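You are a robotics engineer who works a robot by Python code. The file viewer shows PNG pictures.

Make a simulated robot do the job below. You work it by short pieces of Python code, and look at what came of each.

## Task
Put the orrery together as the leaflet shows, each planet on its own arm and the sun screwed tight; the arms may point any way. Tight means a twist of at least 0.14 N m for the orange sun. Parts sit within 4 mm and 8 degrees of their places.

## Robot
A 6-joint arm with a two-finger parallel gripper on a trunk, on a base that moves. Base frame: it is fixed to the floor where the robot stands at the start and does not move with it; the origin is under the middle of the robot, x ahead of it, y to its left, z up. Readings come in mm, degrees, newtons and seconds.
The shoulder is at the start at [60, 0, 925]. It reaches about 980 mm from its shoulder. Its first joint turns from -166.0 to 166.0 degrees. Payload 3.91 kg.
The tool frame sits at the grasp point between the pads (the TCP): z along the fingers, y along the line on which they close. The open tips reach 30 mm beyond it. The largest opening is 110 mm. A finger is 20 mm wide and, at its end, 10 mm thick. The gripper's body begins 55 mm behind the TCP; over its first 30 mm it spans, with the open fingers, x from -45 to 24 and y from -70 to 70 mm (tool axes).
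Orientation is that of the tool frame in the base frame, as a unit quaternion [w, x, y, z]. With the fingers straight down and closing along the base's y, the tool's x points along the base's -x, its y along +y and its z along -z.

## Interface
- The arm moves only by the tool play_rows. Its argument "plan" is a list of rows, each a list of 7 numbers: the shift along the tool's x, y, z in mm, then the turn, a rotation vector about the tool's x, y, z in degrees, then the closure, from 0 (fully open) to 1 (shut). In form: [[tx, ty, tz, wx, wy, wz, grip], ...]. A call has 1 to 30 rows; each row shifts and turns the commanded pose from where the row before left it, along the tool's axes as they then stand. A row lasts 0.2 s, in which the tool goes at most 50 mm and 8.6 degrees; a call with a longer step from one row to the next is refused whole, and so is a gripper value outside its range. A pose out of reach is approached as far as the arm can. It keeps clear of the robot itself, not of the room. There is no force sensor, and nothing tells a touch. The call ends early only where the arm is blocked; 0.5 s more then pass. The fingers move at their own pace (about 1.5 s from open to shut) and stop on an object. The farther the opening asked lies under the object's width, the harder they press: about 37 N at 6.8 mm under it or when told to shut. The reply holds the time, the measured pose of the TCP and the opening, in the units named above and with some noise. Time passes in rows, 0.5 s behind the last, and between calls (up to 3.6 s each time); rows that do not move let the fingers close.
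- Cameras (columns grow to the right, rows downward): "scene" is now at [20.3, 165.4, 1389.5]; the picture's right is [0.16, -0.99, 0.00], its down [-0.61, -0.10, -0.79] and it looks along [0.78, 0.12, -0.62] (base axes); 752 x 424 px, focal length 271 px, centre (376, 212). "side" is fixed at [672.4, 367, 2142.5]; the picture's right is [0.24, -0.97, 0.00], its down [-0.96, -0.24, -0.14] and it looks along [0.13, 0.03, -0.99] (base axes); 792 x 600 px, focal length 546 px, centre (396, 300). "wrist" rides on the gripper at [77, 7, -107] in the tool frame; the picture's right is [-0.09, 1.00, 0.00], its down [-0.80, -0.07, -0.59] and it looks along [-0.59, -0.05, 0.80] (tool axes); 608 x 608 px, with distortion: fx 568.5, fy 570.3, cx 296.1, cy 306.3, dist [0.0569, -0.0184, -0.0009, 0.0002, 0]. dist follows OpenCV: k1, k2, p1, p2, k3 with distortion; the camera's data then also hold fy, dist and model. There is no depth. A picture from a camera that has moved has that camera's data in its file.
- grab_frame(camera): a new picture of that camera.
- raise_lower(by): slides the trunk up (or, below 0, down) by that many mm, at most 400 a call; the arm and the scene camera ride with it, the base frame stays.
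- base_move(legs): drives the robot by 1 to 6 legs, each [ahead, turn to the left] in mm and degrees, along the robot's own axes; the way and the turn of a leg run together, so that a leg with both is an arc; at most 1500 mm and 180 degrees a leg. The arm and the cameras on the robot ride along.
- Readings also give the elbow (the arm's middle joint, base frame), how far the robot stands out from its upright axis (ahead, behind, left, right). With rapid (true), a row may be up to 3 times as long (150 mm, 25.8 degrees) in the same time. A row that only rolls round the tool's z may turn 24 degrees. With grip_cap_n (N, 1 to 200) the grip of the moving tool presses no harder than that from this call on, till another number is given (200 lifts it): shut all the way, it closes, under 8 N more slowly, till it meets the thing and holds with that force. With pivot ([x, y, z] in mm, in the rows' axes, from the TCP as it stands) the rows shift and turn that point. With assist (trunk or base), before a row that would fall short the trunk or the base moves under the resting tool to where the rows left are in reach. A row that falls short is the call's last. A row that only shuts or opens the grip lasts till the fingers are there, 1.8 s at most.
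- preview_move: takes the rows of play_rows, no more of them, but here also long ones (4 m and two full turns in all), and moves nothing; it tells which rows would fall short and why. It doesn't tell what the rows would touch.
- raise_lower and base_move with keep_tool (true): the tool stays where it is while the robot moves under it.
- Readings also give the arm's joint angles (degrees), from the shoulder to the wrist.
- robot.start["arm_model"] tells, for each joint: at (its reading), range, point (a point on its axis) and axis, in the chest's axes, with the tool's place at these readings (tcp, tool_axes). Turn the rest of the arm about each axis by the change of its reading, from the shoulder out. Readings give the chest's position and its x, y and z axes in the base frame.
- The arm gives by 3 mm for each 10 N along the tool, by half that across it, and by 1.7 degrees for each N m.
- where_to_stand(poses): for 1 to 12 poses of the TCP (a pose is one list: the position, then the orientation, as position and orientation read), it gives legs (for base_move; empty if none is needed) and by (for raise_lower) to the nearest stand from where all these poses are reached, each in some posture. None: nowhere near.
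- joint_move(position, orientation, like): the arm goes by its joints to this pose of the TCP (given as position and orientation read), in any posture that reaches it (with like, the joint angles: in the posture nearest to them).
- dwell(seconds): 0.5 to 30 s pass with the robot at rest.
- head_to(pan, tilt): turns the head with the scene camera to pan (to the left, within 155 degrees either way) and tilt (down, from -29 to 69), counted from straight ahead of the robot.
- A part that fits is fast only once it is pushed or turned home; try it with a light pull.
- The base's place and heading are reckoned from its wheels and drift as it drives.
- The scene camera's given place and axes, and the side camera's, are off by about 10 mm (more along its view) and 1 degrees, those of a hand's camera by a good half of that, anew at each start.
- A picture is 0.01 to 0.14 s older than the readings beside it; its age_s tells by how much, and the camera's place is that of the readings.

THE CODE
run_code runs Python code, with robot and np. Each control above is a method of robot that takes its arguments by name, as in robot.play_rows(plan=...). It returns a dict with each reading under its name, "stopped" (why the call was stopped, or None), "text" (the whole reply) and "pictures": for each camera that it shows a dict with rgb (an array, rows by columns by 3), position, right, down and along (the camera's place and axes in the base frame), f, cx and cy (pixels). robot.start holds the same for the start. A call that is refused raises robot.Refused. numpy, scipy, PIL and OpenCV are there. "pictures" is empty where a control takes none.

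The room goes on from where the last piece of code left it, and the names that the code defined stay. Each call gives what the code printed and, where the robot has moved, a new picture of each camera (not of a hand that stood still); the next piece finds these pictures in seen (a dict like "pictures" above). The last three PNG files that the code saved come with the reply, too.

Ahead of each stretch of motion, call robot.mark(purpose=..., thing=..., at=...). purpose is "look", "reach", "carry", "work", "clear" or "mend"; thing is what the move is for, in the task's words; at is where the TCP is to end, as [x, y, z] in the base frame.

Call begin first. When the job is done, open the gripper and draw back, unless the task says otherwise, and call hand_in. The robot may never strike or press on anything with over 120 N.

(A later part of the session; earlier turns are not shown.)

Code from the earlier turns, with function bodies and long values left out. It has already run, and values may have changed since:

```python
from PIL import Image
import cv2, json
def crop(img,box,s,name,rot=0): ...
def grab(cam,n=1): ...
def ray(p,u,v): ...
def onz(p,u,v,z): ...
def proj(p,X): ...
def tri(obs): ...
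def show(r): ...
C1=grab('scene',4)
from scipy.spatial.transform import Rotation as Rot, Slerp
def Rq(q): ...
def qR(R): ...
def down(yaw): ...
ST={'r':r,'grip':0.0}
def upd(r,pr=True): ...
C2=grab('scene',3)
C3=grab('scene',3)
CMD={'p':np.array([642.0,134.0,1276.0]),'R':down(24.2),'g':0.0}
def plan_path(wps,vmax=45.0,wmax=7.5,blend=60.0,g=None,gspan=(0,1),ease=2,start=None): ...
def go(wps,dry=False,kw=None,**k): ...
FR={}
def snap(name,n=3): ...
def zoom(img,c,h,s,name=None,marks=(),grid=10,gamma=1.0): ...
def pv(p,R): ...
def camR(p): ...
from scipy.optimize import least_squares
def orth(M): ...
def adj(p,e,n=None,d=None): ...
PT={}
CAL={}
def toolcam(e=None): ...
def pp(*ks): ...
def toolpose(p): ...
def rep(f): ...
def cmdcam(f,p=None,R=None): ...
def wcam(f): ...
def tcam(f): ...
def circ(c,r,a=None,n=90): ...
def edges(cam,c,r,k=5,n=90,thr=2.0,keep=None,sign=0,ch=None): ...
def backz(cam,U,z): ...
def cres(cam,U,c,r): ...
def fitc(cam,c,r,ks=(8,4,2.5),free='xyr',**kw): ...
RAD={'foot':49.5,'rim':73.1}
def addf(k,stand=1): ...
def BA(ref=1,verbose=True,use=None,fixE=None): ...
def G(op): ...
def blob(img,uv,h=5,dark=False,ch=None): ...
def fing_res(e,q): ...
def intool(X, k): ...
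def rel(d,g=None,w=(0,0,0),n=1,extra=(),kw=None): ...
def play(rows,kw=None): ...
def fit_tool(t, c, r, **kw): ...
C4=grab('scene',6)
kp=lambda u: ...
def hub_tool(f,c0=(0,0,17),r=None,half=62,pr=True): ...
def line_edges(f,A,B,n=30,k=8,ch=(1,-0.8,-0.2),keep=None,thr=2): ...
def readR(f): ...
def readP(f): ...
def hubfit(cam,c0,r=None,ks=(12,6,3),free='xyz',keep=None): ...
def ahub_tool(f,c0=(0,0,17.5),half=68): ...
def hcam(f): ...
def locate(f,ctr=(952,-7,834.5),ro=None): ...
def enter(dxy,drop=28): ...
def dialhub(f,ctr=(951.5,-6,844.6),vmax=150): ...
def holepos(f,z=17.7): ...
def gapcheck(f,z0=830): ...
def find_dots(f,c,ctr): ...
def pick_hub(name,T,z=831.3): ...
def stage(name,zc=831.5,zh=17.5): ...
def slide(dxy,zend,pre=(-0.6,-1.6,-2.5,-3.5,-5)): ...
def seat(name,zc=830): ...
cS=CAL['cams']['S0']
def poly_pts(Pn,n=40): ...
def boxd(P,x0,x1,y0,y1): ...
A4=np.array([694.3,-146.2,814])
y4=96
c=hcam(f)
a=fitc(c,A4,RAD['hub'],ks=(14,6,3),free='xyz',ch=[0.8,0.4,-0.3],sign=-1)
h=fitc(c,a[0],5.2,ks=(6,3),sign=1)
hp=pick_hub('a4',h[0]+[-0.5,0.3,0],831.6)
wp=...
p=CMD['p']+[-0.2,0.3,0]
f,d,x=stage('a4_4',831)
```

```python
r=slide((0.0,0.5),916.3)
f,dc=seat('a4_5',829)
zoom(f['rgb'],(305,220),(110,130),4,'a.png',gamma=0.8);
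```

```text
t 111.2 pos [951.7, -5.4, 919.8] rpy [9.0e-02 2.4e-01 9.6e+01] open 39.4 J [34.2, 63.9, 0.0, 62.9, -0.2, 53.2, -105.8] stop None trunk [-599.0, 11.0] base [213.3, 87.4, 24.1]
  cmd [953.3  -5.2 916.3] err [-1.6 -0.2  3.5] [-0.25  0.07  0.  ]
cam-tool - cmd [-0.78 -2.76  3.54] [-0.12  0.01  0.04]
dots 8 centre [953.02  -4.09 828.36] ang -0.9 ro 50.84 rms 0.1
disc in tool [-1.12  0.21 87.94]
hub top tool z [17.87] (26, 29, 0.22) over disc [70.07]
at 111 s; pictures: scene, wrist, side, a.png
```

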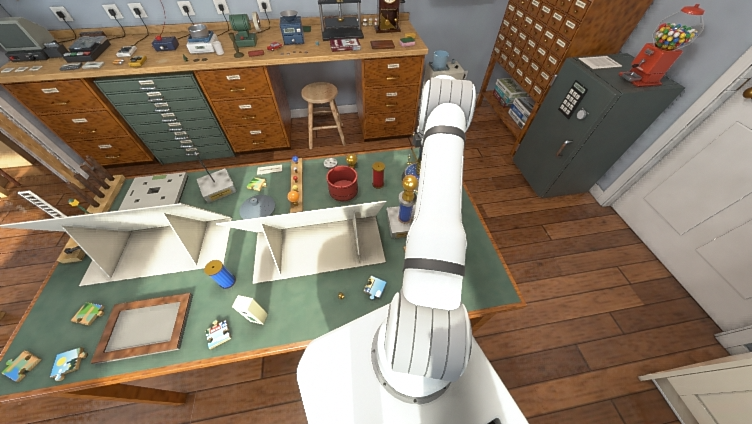

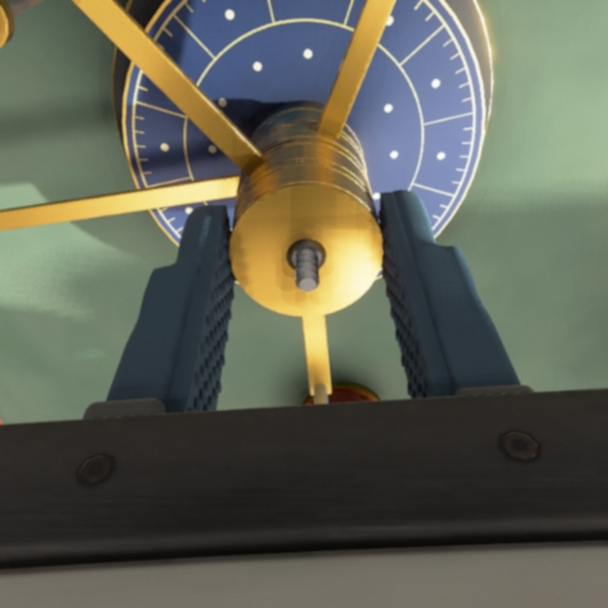

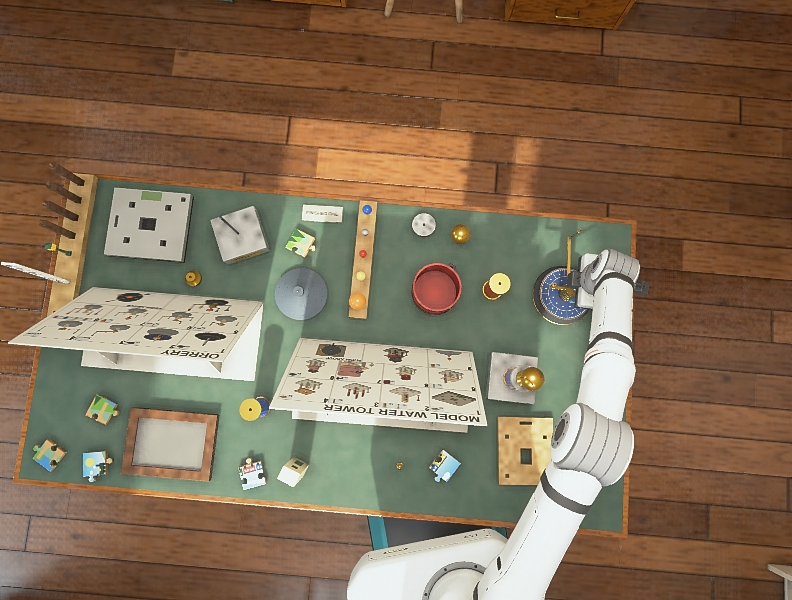

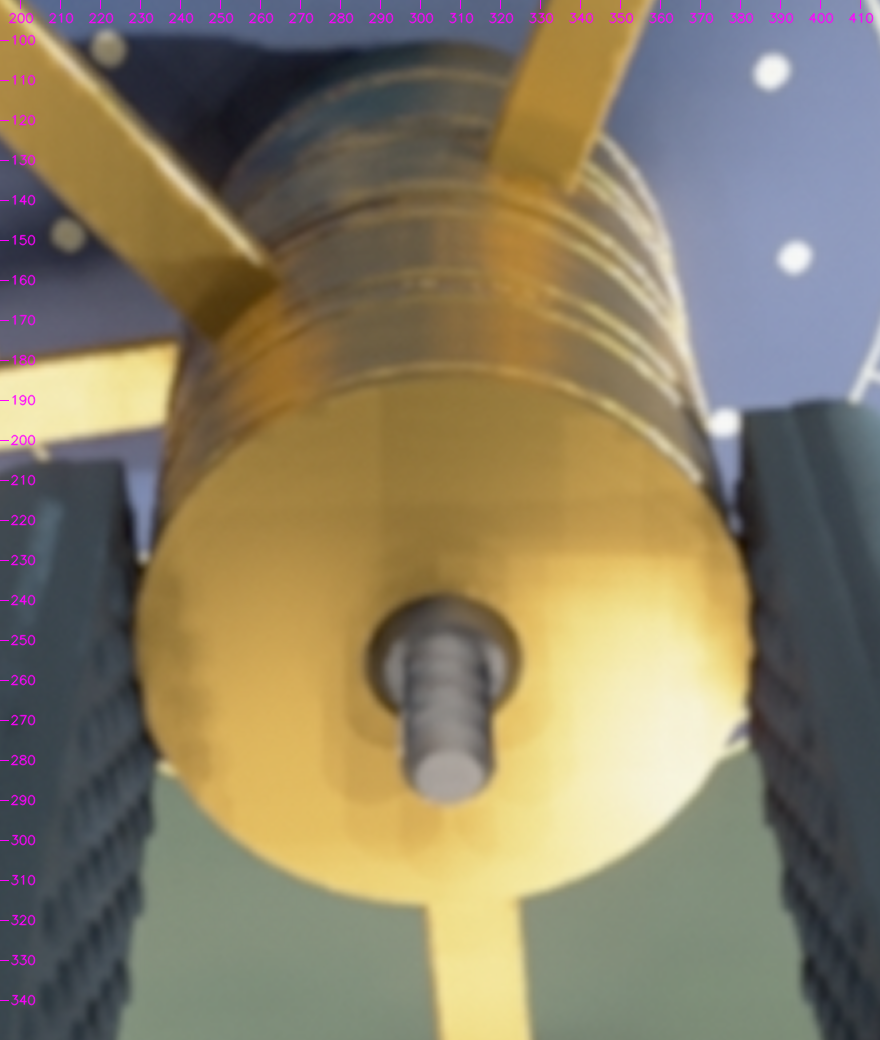

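```python
d=PT['fFR']-PT['fNR'];TA=np.degrees(np.arctan2(d[1],d[0]));print('table axis',TA)
def uv(X):
    a=np.radians(TA);return np.array([X[0]*np.cos(a)+X[1]*np.sin(a),-X[0]*np.sin(a)+X[1]*np.cos(a),*X[2:]]).round(0)
def xy(u,v):
    a=np.radians(TA);return np.array([u*np.cos(a)-v*np.sin(a),u*np.sin(a)+v*np.cos(a)])
E=CAL['E']['scene'];c1=adj(C1,E,None,CAL['D'][0]);c2=adj(C2,E,None,CAL['D'][0]);c3=adj(C3,E);c4=adj(C4,E)
for n,px in {'safe near':(541,196),'safe r':(592,192),'safe far':(516,160),'door':(600,208),'kitchen':(655,395),'stool':(311,148),'desk':(290,146),'cooler':(423,122)}.items(): print(n,uv(onz(c3,*px,0)))
print('desk corner',uv(tri([(c1,657,202),(c2,586,244)])[0]),'counter corner',uv(tri([(c1,484,3),(c2,468,68)])[0]),'kitchen foot',uv(onz(c2,434,180,0)),uv(onz(c2,607,245,0)))
print('desk edge',[uv(onz(c2,*px,770)) for px in[(584,250),(581,310),(583,420)]])
for k in('fNR','fFR','tip','yel','red','grey'): print(k,uv(PT[k]))
print('sun',uv(onz(cS,357.2,300.8,838)),'blue',uv(onz(cS,366.8,209.5,830)),'robot',uv(np.array([213.3,89.4])),24.2-TA)
print('leaflet',[uv(onz(cS,*px)) for px in[(222.5,361.3,1067),(8,343,1067),(93,287,802),(263,302.5,802)]])
```

```text
table axis 8.514785850475995
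safe near [ 1353. -1370.     0.]
safe r [ 1327. -1800.     0.]
safe far [ 1777. -1375.     0.]
door [ 1169. -1755.     0.]
kitchen [   53. -1234.     0.]
stool [2215.  401.    0.]
desk [2273.  589.    0.]
cooler [2450. -714.    0.]
desk corner [-476. -530.  810.] counter corner [  128. -1173.   892.] kitchen foot [  123. -1238.     0.] [-1068. -1230.     0.]
desk edge [array([-492., -537.,  770.]), array([-498., -326.,  770.]), array([-522.,  -49.,  770.])]
fNR [ 394. -316.  800.]
fFR [1138. -316.  800.]
tip [ 941. -149.  916.]
yel [941. 349. 834.]
red [997. 349. 831.]
grey [1051.  349.  830.]
sun [878. 350. 838.] blue [1108.  349.  830.] robot [224.  57.] 15.685214149524004
leaflet [array([ 708.,  582., 1067.]), array([ 707., 1002., 1067.]), array([ 860., 1005.,  802.]), array([858., 583., 802.])]
at 111 s; pictures: none, as the robot has not moved
```

```python
def tilt(yaw,t): return down(yaw)*Rot.from_euler('y',-t,degrees=True)
print(tilt(0,33).apply([0,0,1]))
robot.mark(purpose='clear',thing='shortest arm',at=[661,-5,1230])
r=play([[0,0,-3,0,0,0,1],[0,0,0,0,0,0,G(56)]])
p=CMD['p'].copy()
wp=[([p[0],p[1],1000],down(96)),([880,-30,1160],tilt(55,6)),([661,-5,1230],tilt(-24,33))]
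rows,poses=go(wp,dry=True,blend=[30,90],vmax=48,wmax=8.2)
r=go(wp,blend=[30,90],vmax=48,wmax=8.2,g=G(80),gspan=(0.3,1))
S5=grab('side',6)
zoom(S5['rgb'],(570,285),(70,70),6,'a.png');
```

```text
[ 0.54463904  0.         -0.83867057]
t 112.1 pos [951.2, -5.9, 919.7] rpy [9.000e-02 2.400e-01 9.616e+01] open 56.3 J [34.1, 63.7, 0.0, 63.1, -0.2, 53.1, -105.8] stop None trunk [-599.0, 11.0] base [213.3, 87.5, 24.1]
  cmd [953.3  -5.2 919.3] err [-2.1 -0.7  0.4] [-0.25  0.07  0.16]
19 rows; every row is in reach
t 116.4 pos [660.6, -4.9, 1229.8] rpy [ -0.14 -33.15 -23.8 ] open 80.2 J [38.3, -9.9, 0.0, 133.1, -13.4, 24.6, 20.5] stop None trunk [-599.0, 11.0] base [213.3, 87.5, 24.1]
  rows 19 cmd [ 661.   -5. 1230.] err [-0.4  0.1 -0.2] [-0.17 -0.09  0.13]
at 116 s; pictures: scene, wrist, side, a.png
```

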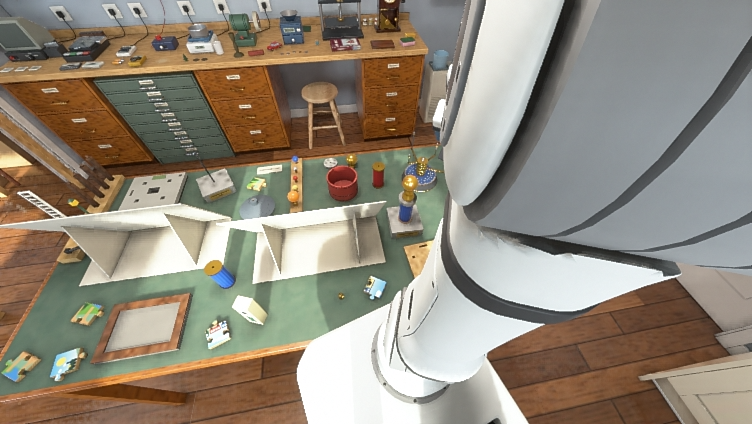

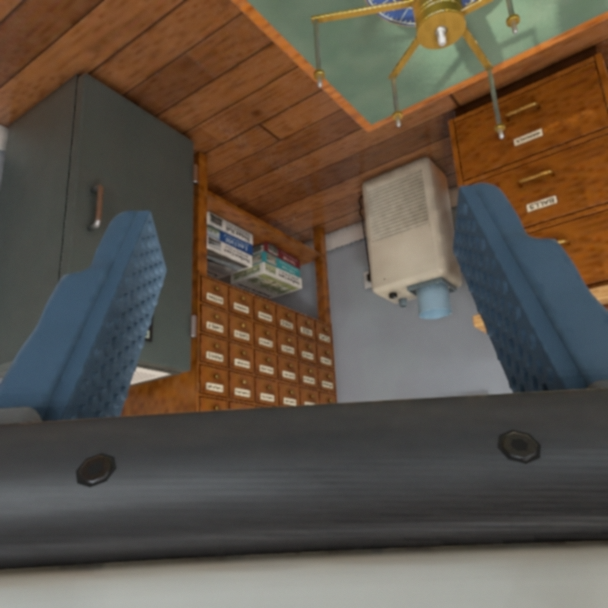

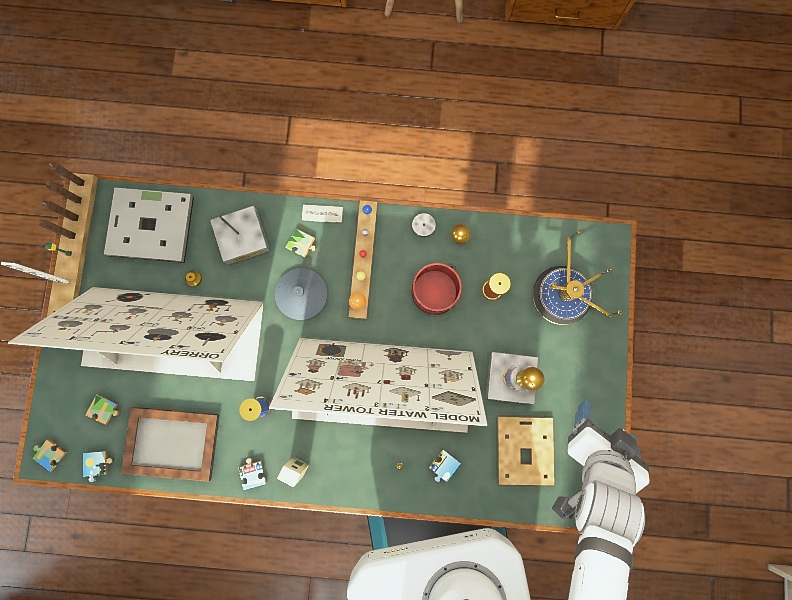

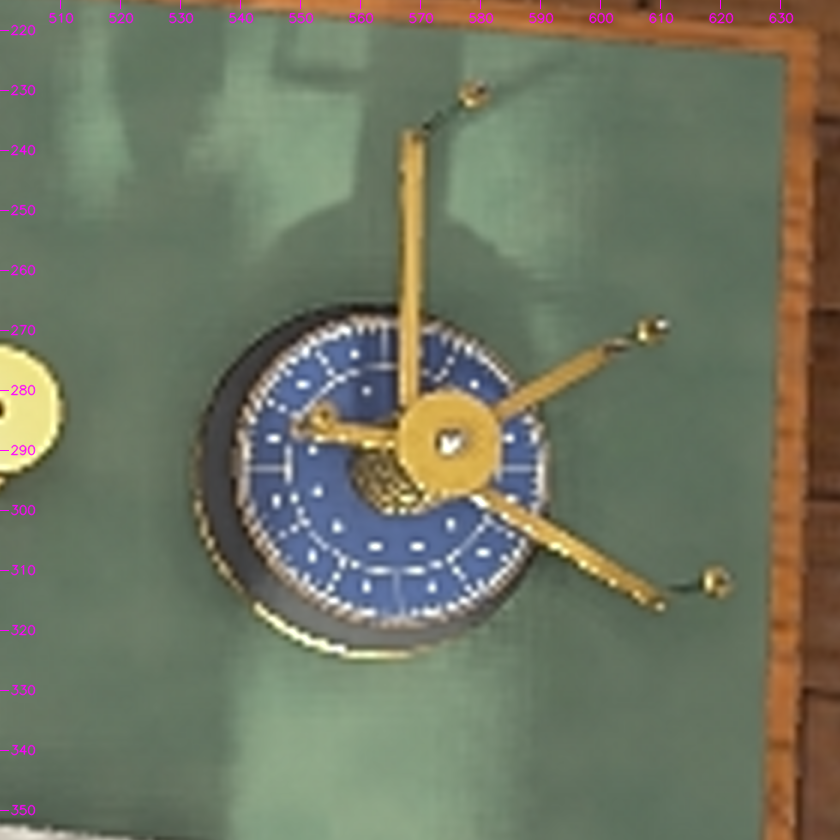

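```python
f=snap('drv',3)
robot.mark(purpose='reach',thing='orange sun (drive round to the far side)',at=[1050,480,1230])
r=upd(robot.base_move(legs=[[-235,0],[0,-105.7],[433,0],[471,90],[1172,0]]));print(r['text'])
print('table frame',uv(np.array(r['robot x, y, heading'][:2])),r['robot x, y, heading'][2]-TA)
```

```text
t 136.8 pos [1991.1, -582.3, 1230.2] rpy [  0.17 -32.88 -34.24] open 80.2 J [38.5, -9.9, 0.0, 133.1, -12.5, 24.6, 19.5] stop None trunk [-599.0, 11.0] base [1565.6, -409.8, 13.9]
t: 136.8
position: [1991.1, -582.3, 1230.2]
orientation: [0.271, 0.282, 0.917, -0.082]
opening: 80.2
joint angles: [38.5, -9.9, 0.0, 133.1, -12.5, 24.6, 19.5]
elbow: [1599.1, -383.1, 1572.9]
trunk travel left (down, up): [-599.0, 11.0]
robot x, y, heading: [1565.6, -409.8, 13.9]
stands out: [421.0, 260.0, 263.0, 321.0]
chest position: [1567.1, -409.5, 1173.2]
chest axes: [[0.9705, 0.2413, 0.0007], [-0.2413, 0.9705, 0.0], [-0.0007, -0.0002, 1.0]]
head pan, tilt: [-25.1, 51.9]
cut short: leg 4
table frame [1488. -637.] 5.385214149524005
at 137 s; pictures: scene, wrist, side
```

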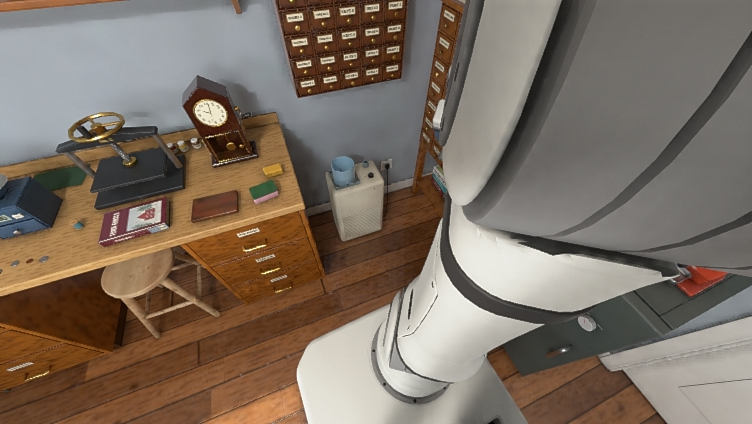

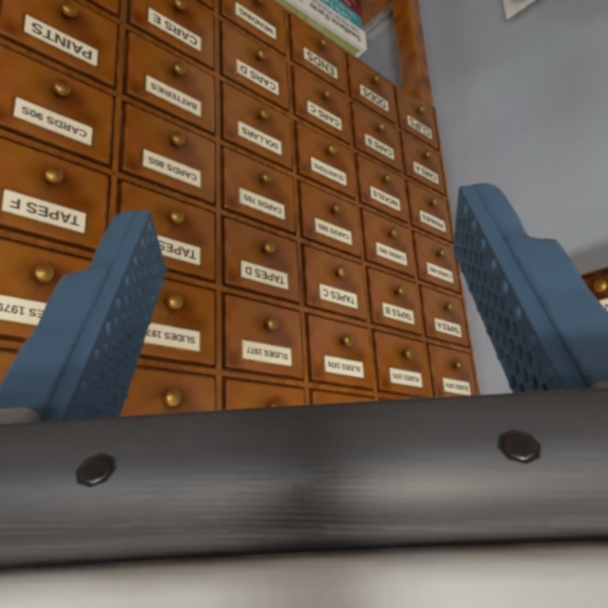

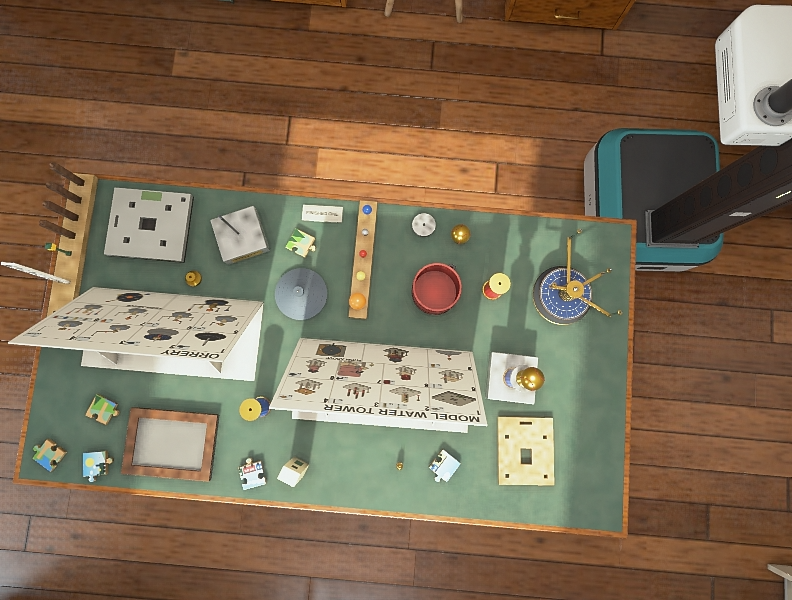

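```python
S6=grab('side',6)
print({k:v for k,v in r.items() if k not in('pictures','text')})
d=np.abs(cv2.GaussianBlur(S6['f32'],(0,0),1)-cv2.GaussianBlur(S5['f32'],(0,0),1)).mean(2)
Image.fromarray(np.clip(d*4,0,255).astype(np.uint8)).resize((1188,900)).save('b.png')
ch=np.array(r['chest position']);A=np.array(r['chest axes'])
def rp(a,l,z): return np.array([ch[0],ch[1],0])+a*A[0]+l*A[1]+[0,0,z]
m=proj(cS,[rp(a,l,z) for z in(260,) for a in(-260,260) for l in(-263,263)]+[rp(60,0,ch[2]-205)])
zoom(S6['rgb'],(680,150),(112,150),4,'a.png',marks=[m],grid=20)
print(m.round(0))
```

```text
{'stopped': None, 't': 136.8, 'position': [1991.1, -582.3, 1230.2], 'orientation': [0.271, 0.282, 0.917, -0.082], 'opening': 80.2, 'joint angles': [38.5, -9.9, 0.0, 133.1, -12.5, 24.6, 19.5], 'elbow': [1599.1, -383.1, 1572.9], 'trunk travel left (down, up)': [-599.0, 11.0], 'robot x, y, heading': [1565.6, -409.8, 13.9], 'stands out': [421.0, 260.0, 263.0, 321.0], 'chest position': [1567.1, -409.5, 1173.2], 'chest axes': [[0.9705, 0.2413, 0.0007], [-0.2413, 0.9705, 0.0], [-0.0007, -0.0002, 1.0]], 'head pan, tilt': [-25.1, 51.9], 'cut short': 'leg 4'}
[[737. 248.]
 [589. 249.]
 [725. 109.]
 [581. 110.]
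 [803.  44.]]
at 137 s; pictures: b.png, a.png
```

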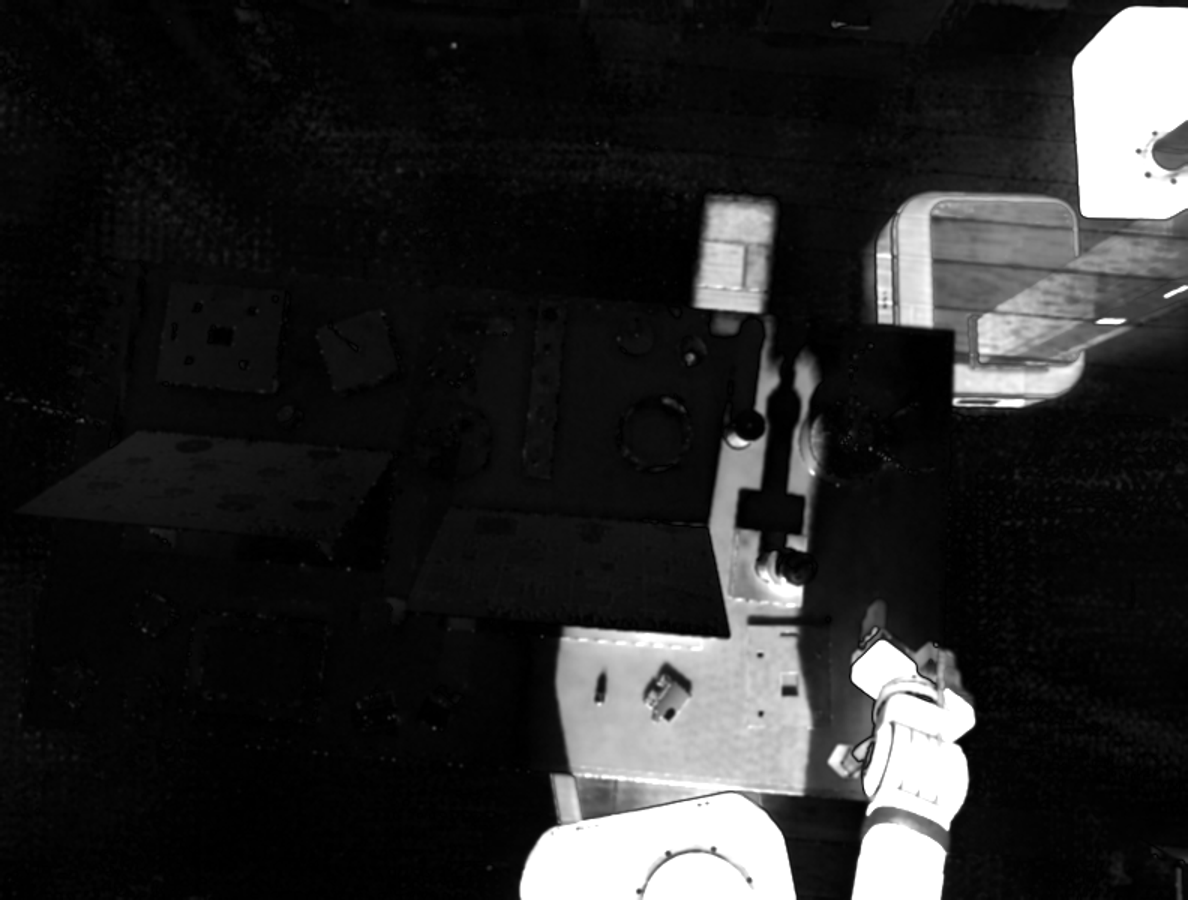

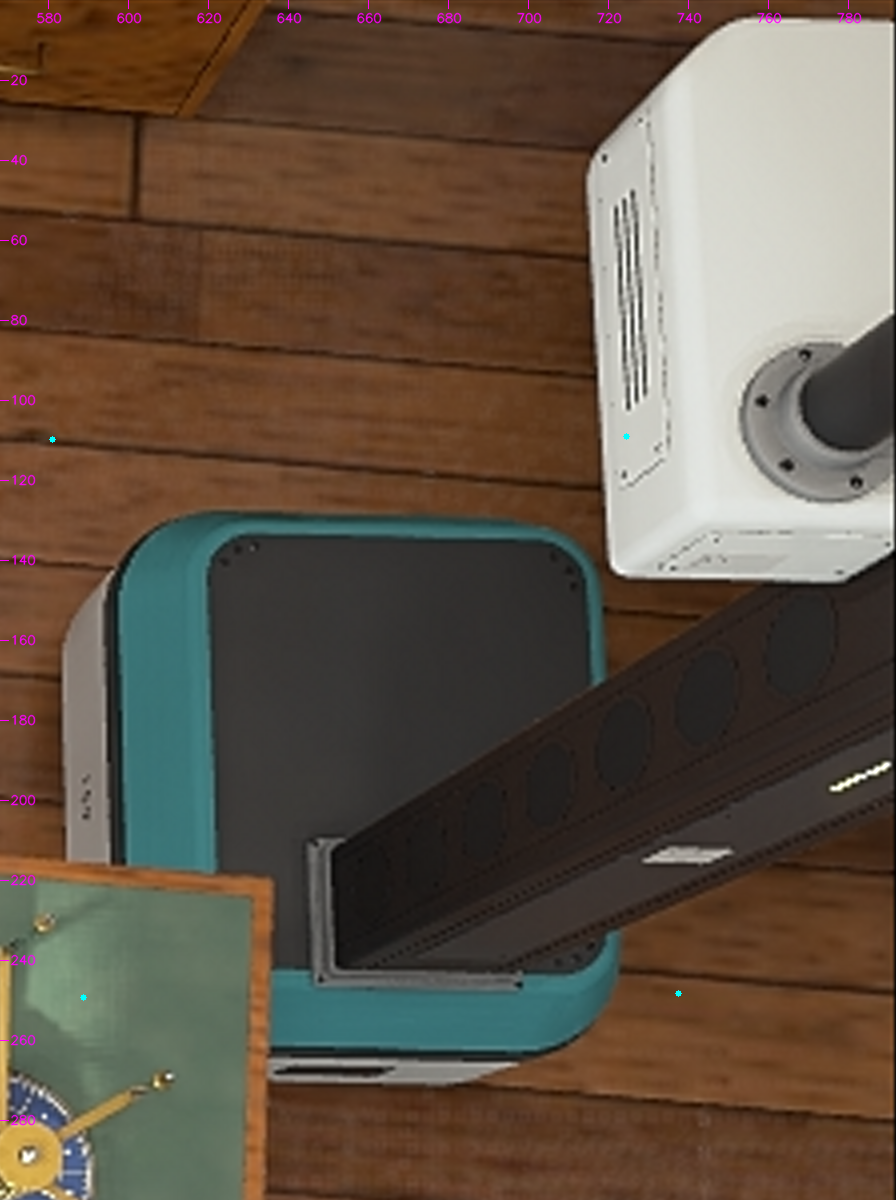

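```python
for z in(260,300,340): print(z,uv(onz(cS,668,189,z)),uv(onz(cS,620.5,189,z)),uv(onz(cS,716,189,z)))
robot.mark(purpose='reach',thing='orange sun (drive round to the far side)',at=[1030,500,1230])
r=upd(robot.base_move(legs=[[235,85.5],[450,0],[235,90]]));print(r['text'])
print('table frame',uv(np.array(r['robot x, y, heading'][:2])),r['robot x, y, heading'][2]-TA)
```

```text
260 [1451. -674.  260.] [1436. -504.  260.] [1466. -846.  260.]
300 [1435. -654.  300.] [1420. -488.  300.] [1450. -822.  300.]
340 [1419. -635.  340.] [1405. -472.  340.] [1434. -799.  340.]
t 148.3 pos [1043.6, 561.9, 1230.5] rpy [ 1.3000e-01 -3.2740e+01  1.3973e+02] open 80.2 J [38.5, -9.9, 0.0, 133.1, -12.5, 24.7, 19.6] stop None trunk [-599.0, 11.0] base [1444.7, 345.6, -171.7]
t: 148.3
position: [1043.6, 561.9, 1230.5]
orientation: [-0.096, 0.901, -0.33, -0.265]
opening: 80.2
joint angles: [38.5, -9.9, 0.0, 133.1, -12.5, 24.7, 19.6]
elbow: [1415.3, 321.1, 1572.2]
trunk travel left (down, up): [-599.0, 11.0]
robot x, y, heading: [1444.7, 345.6, -171.7]
stands out: [423.0, 260.0, 263.0, 320.0]
chest position: [1447.4, 346.4, 1173.0]
chest axes: [[-0.9901, -0.1404, -0.0002], [0.1404, -0.9901, 0.0001], [-0.0002, 0.0, 1.0]]
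head pan, tilt: [-25.1, 51.9]
cut short: leg 1, 3
table frame [1480.  128.] -180.21478585047598
at 148 s; pictures: scene, wrist, side
```

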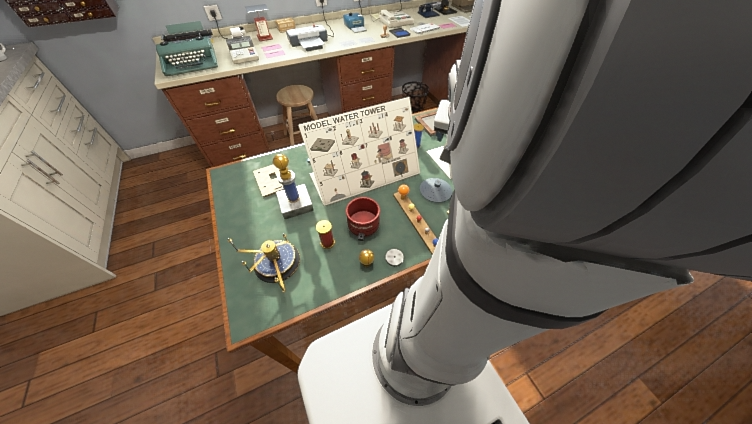

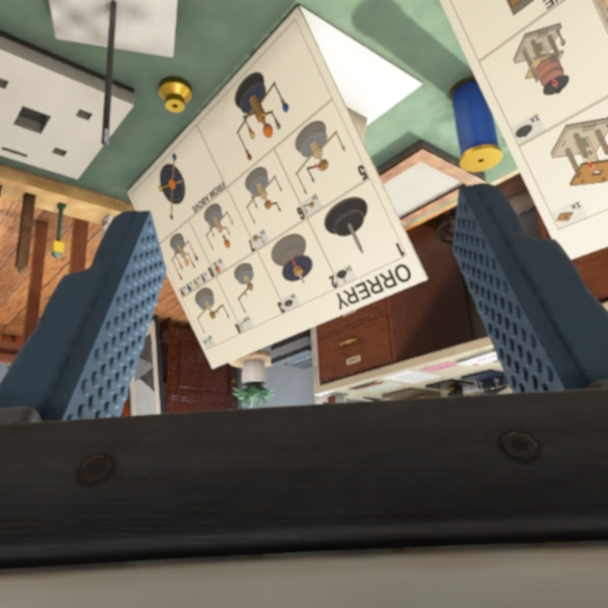

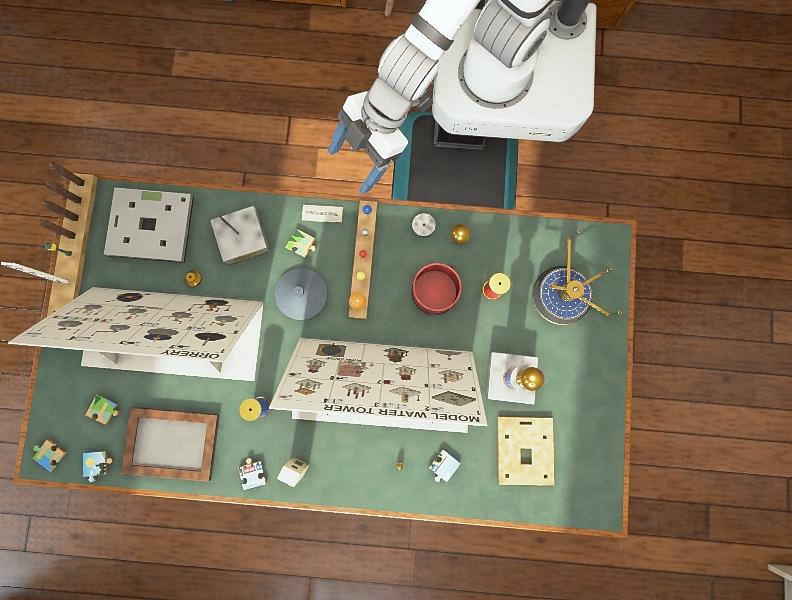

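```python
Rn=Rot.concatenate([ST['R'],toolpose(grab('wrist'))[1]]).mean();CMD['R']=Rn;CMD['p']=(ST['p']+toolpose(grab('wrist'))[0])/2
f=snap('L',8);C5=grab('scene',6);S7=grab('side',6)
K=np.array([[f['f'],0,f['cx']],[0,f['fy'],f['cy']],[0,0,1]])
und=cv2.undistort(f['f32'],K,np.array(f['dist']))
src=cv2.undistortPoints(np.float32([[428,279],[212.5,368],[127.5,191],[298,6]]).reshape(-1,1,2),K,np.array(f['dist']),P=K)[:,0]
Hh=cv2.getPerspectiveTransform(src,np.float32([[0,0],[1680,0],[1680,1230],[0,1230]]))
o=cv2.warpPerspective(und,Hh,(1680,1230),flags=cv2.INTER_CUBIC)
o=o+1.0*(o-cv2.GaussianBlur(o,(0,0),9))
Image.fromarray(o.clip(0,255).astype(np.uint8)).save('a.png')
zoom(C5['rgb'],(340,230),(125,80),6,'b.png',grid=20);
```

```text
at 148 s; pictures: a.png, b.png
```

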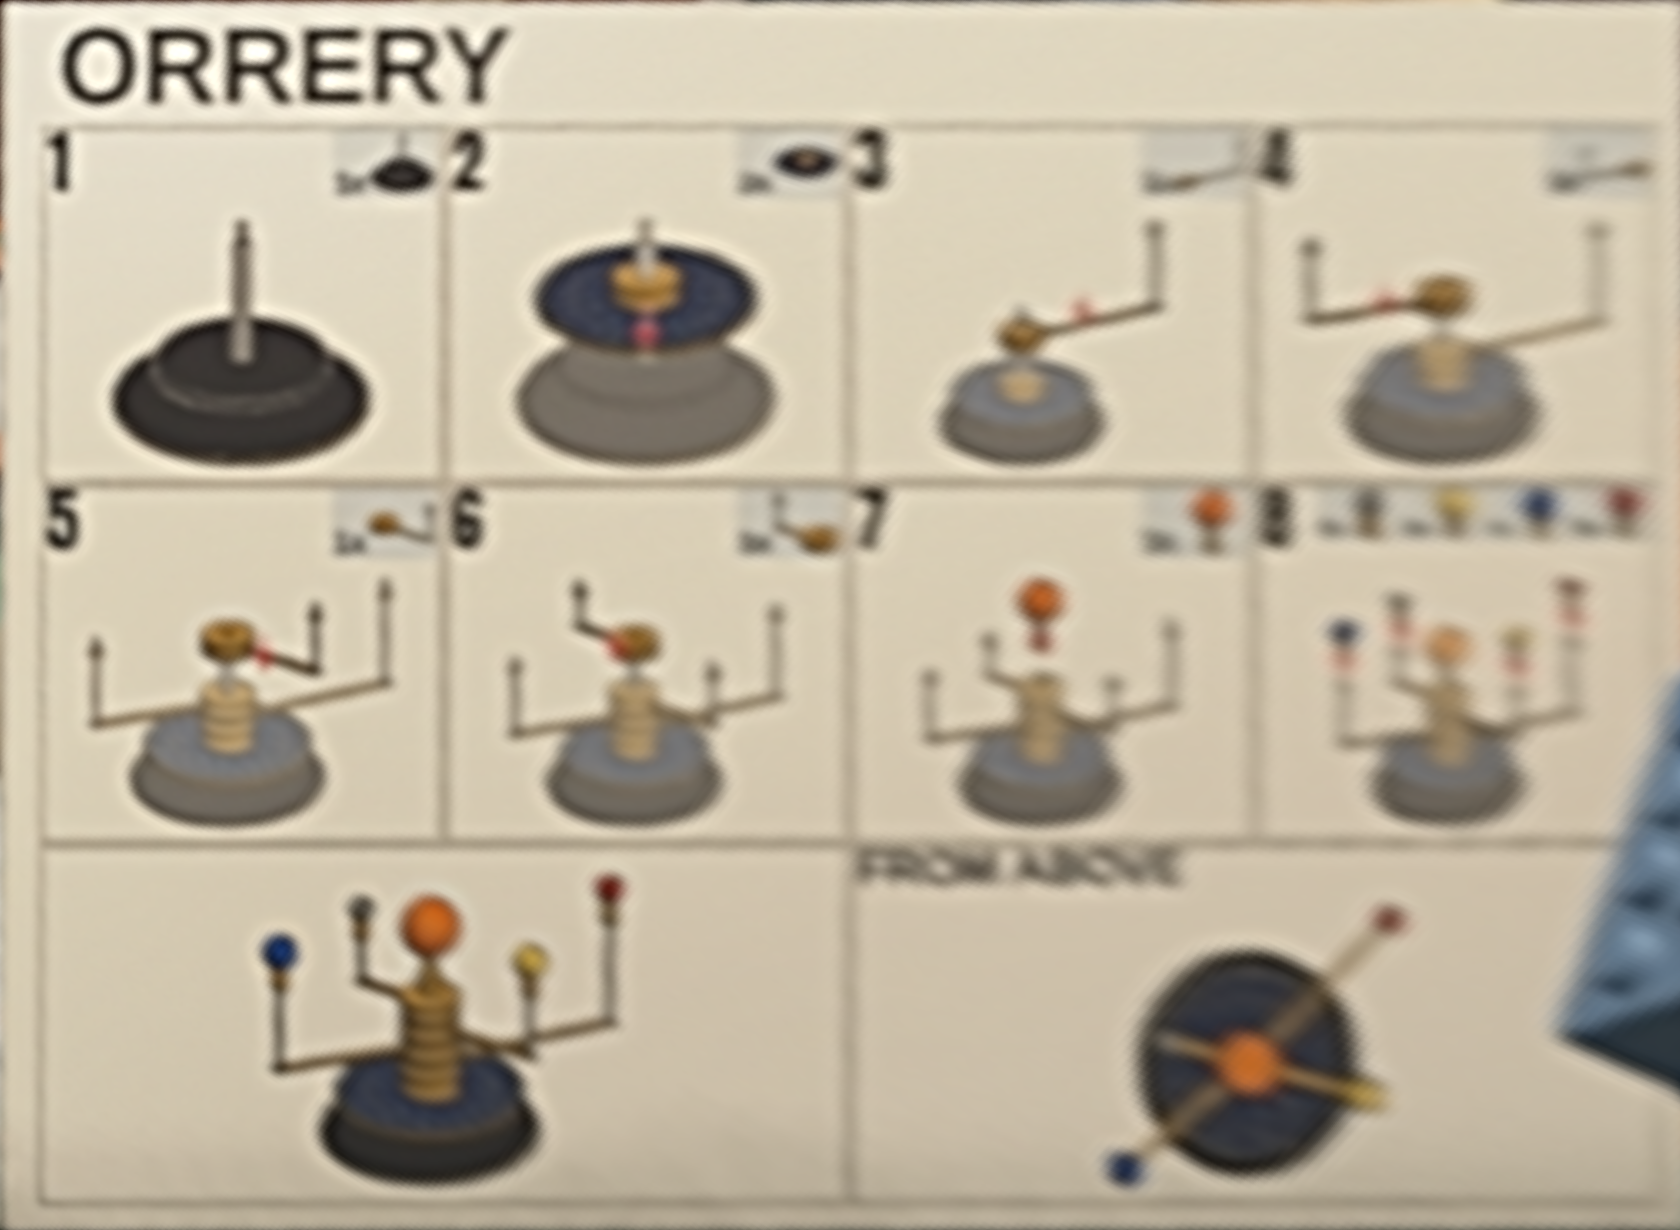

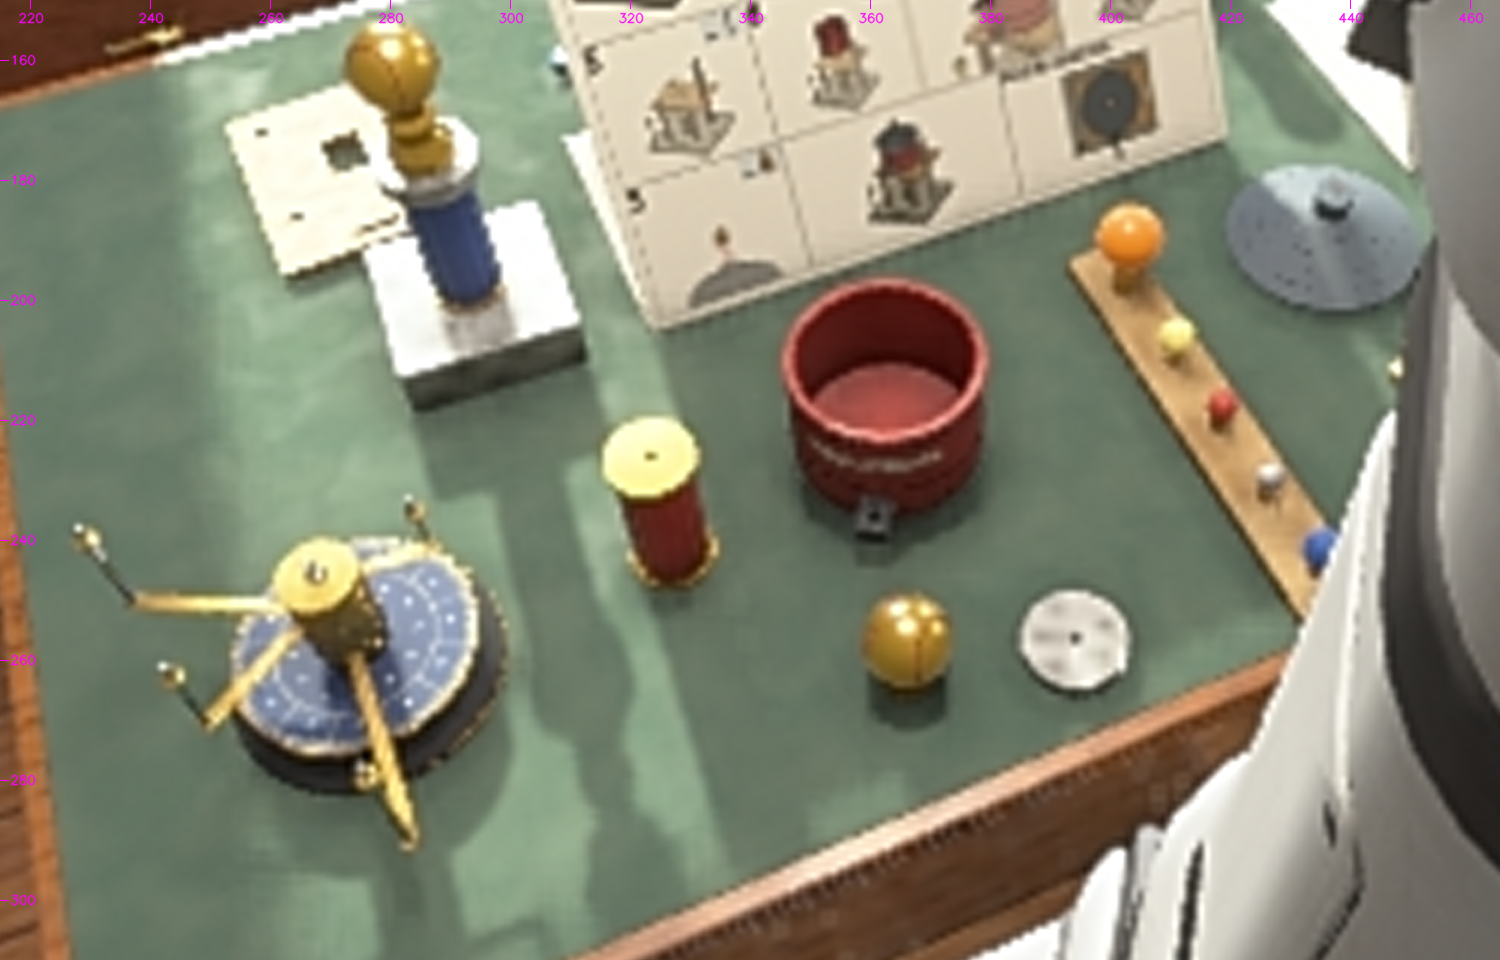

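```python
o5=dict(tball=(280.3,160.8),redcol=(323.3,226),mdisc=(394.2,256.2),sball=(366.2,256.3),yel=(411,206),red=(418.7,217.3),grey=(426.7,229.3),tip=(267.7,245),l_br=(325,204.7),m_fl=(312.2,203),m_fr=(282,213),m_nl=(304,183.3))
LP={'o_tr':onz(cS,222.5,361.3,1067),'o_tl':onz(cS,8,343,1067),'o_bl':onz(cS,93,287,802),'o_br':onz(cS,263,302.5,802),'bluecol':PT['bluecol']}
oL={'o_tr':(428,279),'o_tl':(212.5,368),'o_bl':(127.5,191),'o_br':(298,6),'bluecol':(481,157)}
def fd(x):
    c=adj(C5,CAL['E']['scene']+np.r_[0,0,0,x[3:6]],None,x[:3]);w=adj(cmdcam(FR['L']),CAL['E']['wrist'],None,x[:3])
    return np.r_[(proj(c,[PT[k] for k in o5])-list(o5.values())).ravel()/0.6,(proj(w,[LP[k] for k in oL])-list(oL.values())).ravel()/3,x[3:6]/0.2]
s=least_squares(fd,np.zeros(6),loss='soft_l1');print(s.x.round(2),fd(s.x).round(1))
DR=s.x[:3];Qd=Rot.from_euler('z',DR[2],degrees=True);cc=np.array([600,200,0.])
def new(X): return Qd.inv().apply(np.array(X)-cc-[DR[0],DR[1],0])+cc
c5=adj(C5,CAL['E']['scene']+np.r_[0,0,0,s.x[3:6]],None,DR)
old={'sun':tri([(cS,357.2,300.8),(c5,403.3,189.2)]),'blue':tri([(cS,366.8,209.5),(c5,435.3,241.5)]),'yel':tri([(cS,360.4,275.4),(c5,411,206),(CAL['cams']['w2'],506,304.3)]),'red':tri([(cS,362.6,253.2),(c5,418.7,217.3),(CAL['cams']['w2'],487.7,337.3)]),'grey':tri([(cS,364.6,231.6),(c5,426.7,229.3),(CAL['cams']['w2'],471.3,368)])}
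cd=wcam(FR['drv'])
for k,sp,cp_,wp_ in[('p1',(580,230.3),(275.3,278.3),(501.5,136)),('p2',(620.5,311.7),(228,238),(319.5,85)),('p3',(609.8,269.2),(242.5,261.3),(398.5,124)),('p4',(554.8,284),(283.3,233.3),(514,30))]:
    old[k]=tri([(cS,*sp),(c5,*cp_),(cd,*wp_)])
N={}
for k,(X,e) in old.items(): N[k]=new(X);print(k,X.round(1),e,'->',N[k].round(1),'r',np.linalg.norm(X[:2]-PT['tip'][:2]).round(1))
for k in('tip','tball','redcol','l_tr','l_tl','l_br','sball','fFR'): N[k]=new(PT[k]);print(k,N[k].round(1))
N['tank']=new(onz(cS,436.5,286.5,880));N['roof']=new(onz(cS,298.5,291.5,850));print(N['tank'],N['roof'])
sh=np.array(r['chest position'])+60*np.array(r['chest axes'][0]);print('shoulder',sh)
for k in('sun','yel','red','grey','blue','tip','p1','p2','p3','p4'): d=N[k]-sh;print(k,np.linalg.norm(d[:2]).round(0),np.degrees(np.arctan2(d[1],d[0])).round(0)%360)
```

```text
[-2.658e+01 -6.787e+01  1.180e+00 -1.000e-02 -2.100e-01  1.600e-01] [-0.4 -0.9  0.3  1.   0.5  0.2  0.2  1.2  0.8 -0.3  0.7  0.2  0.7 -0.2
 -2.4 -3.8 -1.6  2.2 -0.9  0.4 -1.  -0.7  0.7 -0.5  0.   1.   0.8  0.8
 -0.1  0.4  0.1  0.4 -0.2  0.9 -0.1 -1.1  0.8]
sun [814.1 474.  857.8] [0.4, 0.4] -> [847.7 536.8 857.8] r 501.4
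blue [1042.6  508.   832.4] [1.0, 1.0] -> [1076.8  566.1  832.4] r 523.6
yel [879.1 483.6 833.4] [0.7, 1.2, 0.5] -> [912.8 545.1 833.4] r 496.9
red [933.7 492.  831.6] [0.6, 0.8, 0.3] -> [967.6 552.4 831.6] r 500.2
grey [988.  500.3 830.4] [0.7, 1.0, 0.4] -> [1022.1  559.5  830.4] r 509.3
p1 [1081.8   16.   933.3] [1.4, 1.4, 1.9] -> [1105.9   73.4  933.3] r 131.0
p2 [ 919.4 -107.3  934.2] [0.5, 0.7, 0.8] -> [941.  -46.5 934.2] r 105.0
p3 [1008.2  -66.4  933.6] [0.5, 1.1, 1.6] -> [1030.6   -7.4  933.6] r 80.5
p4 [946.1  47.2 933.8] [0.3, 1.0, 1.2] -> [970.8 107.4 933.8] r 55.5
tip [976.6  52.2 915.9]
tball [ 749.9  139.9 1018.2]
redcol [955.2 222.9 896.6]
l_tr [ 641.6  220.4 1065.7]
l_tl [ 582.6  635.8 1065.8]
l_br [794.1 241.2 801.6]
sball [1066.5  330.   835.9]
fFR [1192.6  -88.7  799.9]
[917.66437102 362.11443166 880.        ] [840.59035286 679.39482441 850.        ]
shoulder [1387.994  337.976 1172.988]
sun 576.0 160.0
yel 518.0 156.0
red 472.0 153.0
grey 428.0 149.0
blue 386.0 144.0
tip 501.0 215.0
p1 387.0 223.0
p2 590.0 221.0
p3 497.0 224.0
p4 477.0 209.0
at 148 s; pictures: none, as the robot has not moved
```

```python
robot.mark(purpose='reach',thing='orange sun',at=[848,537,877])
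r=upd(robot.raise_lower(by=-200))
g_=grab('wrist');CMD['R']=Rot.concatenate([ST['R'],toolpose(g_)[1]]).mean();CMD['p']=(ST['p']+toolpose(g_)[0])/2
YS=245;vd=np.array([np.cos(np.radians(YS)),np.sin(np.radians(YS)),0])
pre=N['sun']+[0,0,19]-45*vd+[0,0,55]
wp=[(pre+[30,10,50],tilt(YS-15,5)),(pre,down(YS))]
go(wp,dry=True,blend=50,wmax=8.2)
r=go(wp,blend=50,wmax=8.2,g=G(60));f=snap('sun0',4);rep(f)
c=hcam(f);m=proj(c,[N['sun'],N['yel']])
zoom(f['rgb'],m[0]+[0,-25],(110,120),4,'a.png',marks=[m],gamma=0.8);
```

```text
t 151.3 pos [1044.2, 562.5, 1030.6] rpy [ 6.0000e-02 -3.2990e+01  1.3986e+02] open 80.2 J [38.5, -9.8, 0.0, 133.1, -12.5, 24.6, 19.5] stop None trunk [-399.0, 211.0] base [1444.7, 345.6, -171.7]
16 rows; every row is in reach
t 155.0 pos [866.9, 577.1, 933.0] rpy [   0.19   -0.12 -115.01] open 60.3 J [32.8, 30.9, 0.0, 90.5, 0.1, 58.7, -89.7] stop None trunk [-399.0, 211.0] base [1444.8, 345.6, -171.7]
  rows 16 cmd [866.7 577.6 931.8] err [ 0.2 -0.5  1.2] [-0.19 -0.12 -0.  ]
cam-tool - cmd [ 0.3  -1.24  1.59] [-0.14 -0.11 -0.21]
at 155 s; pictures: scene, wrist, side, a.png
```

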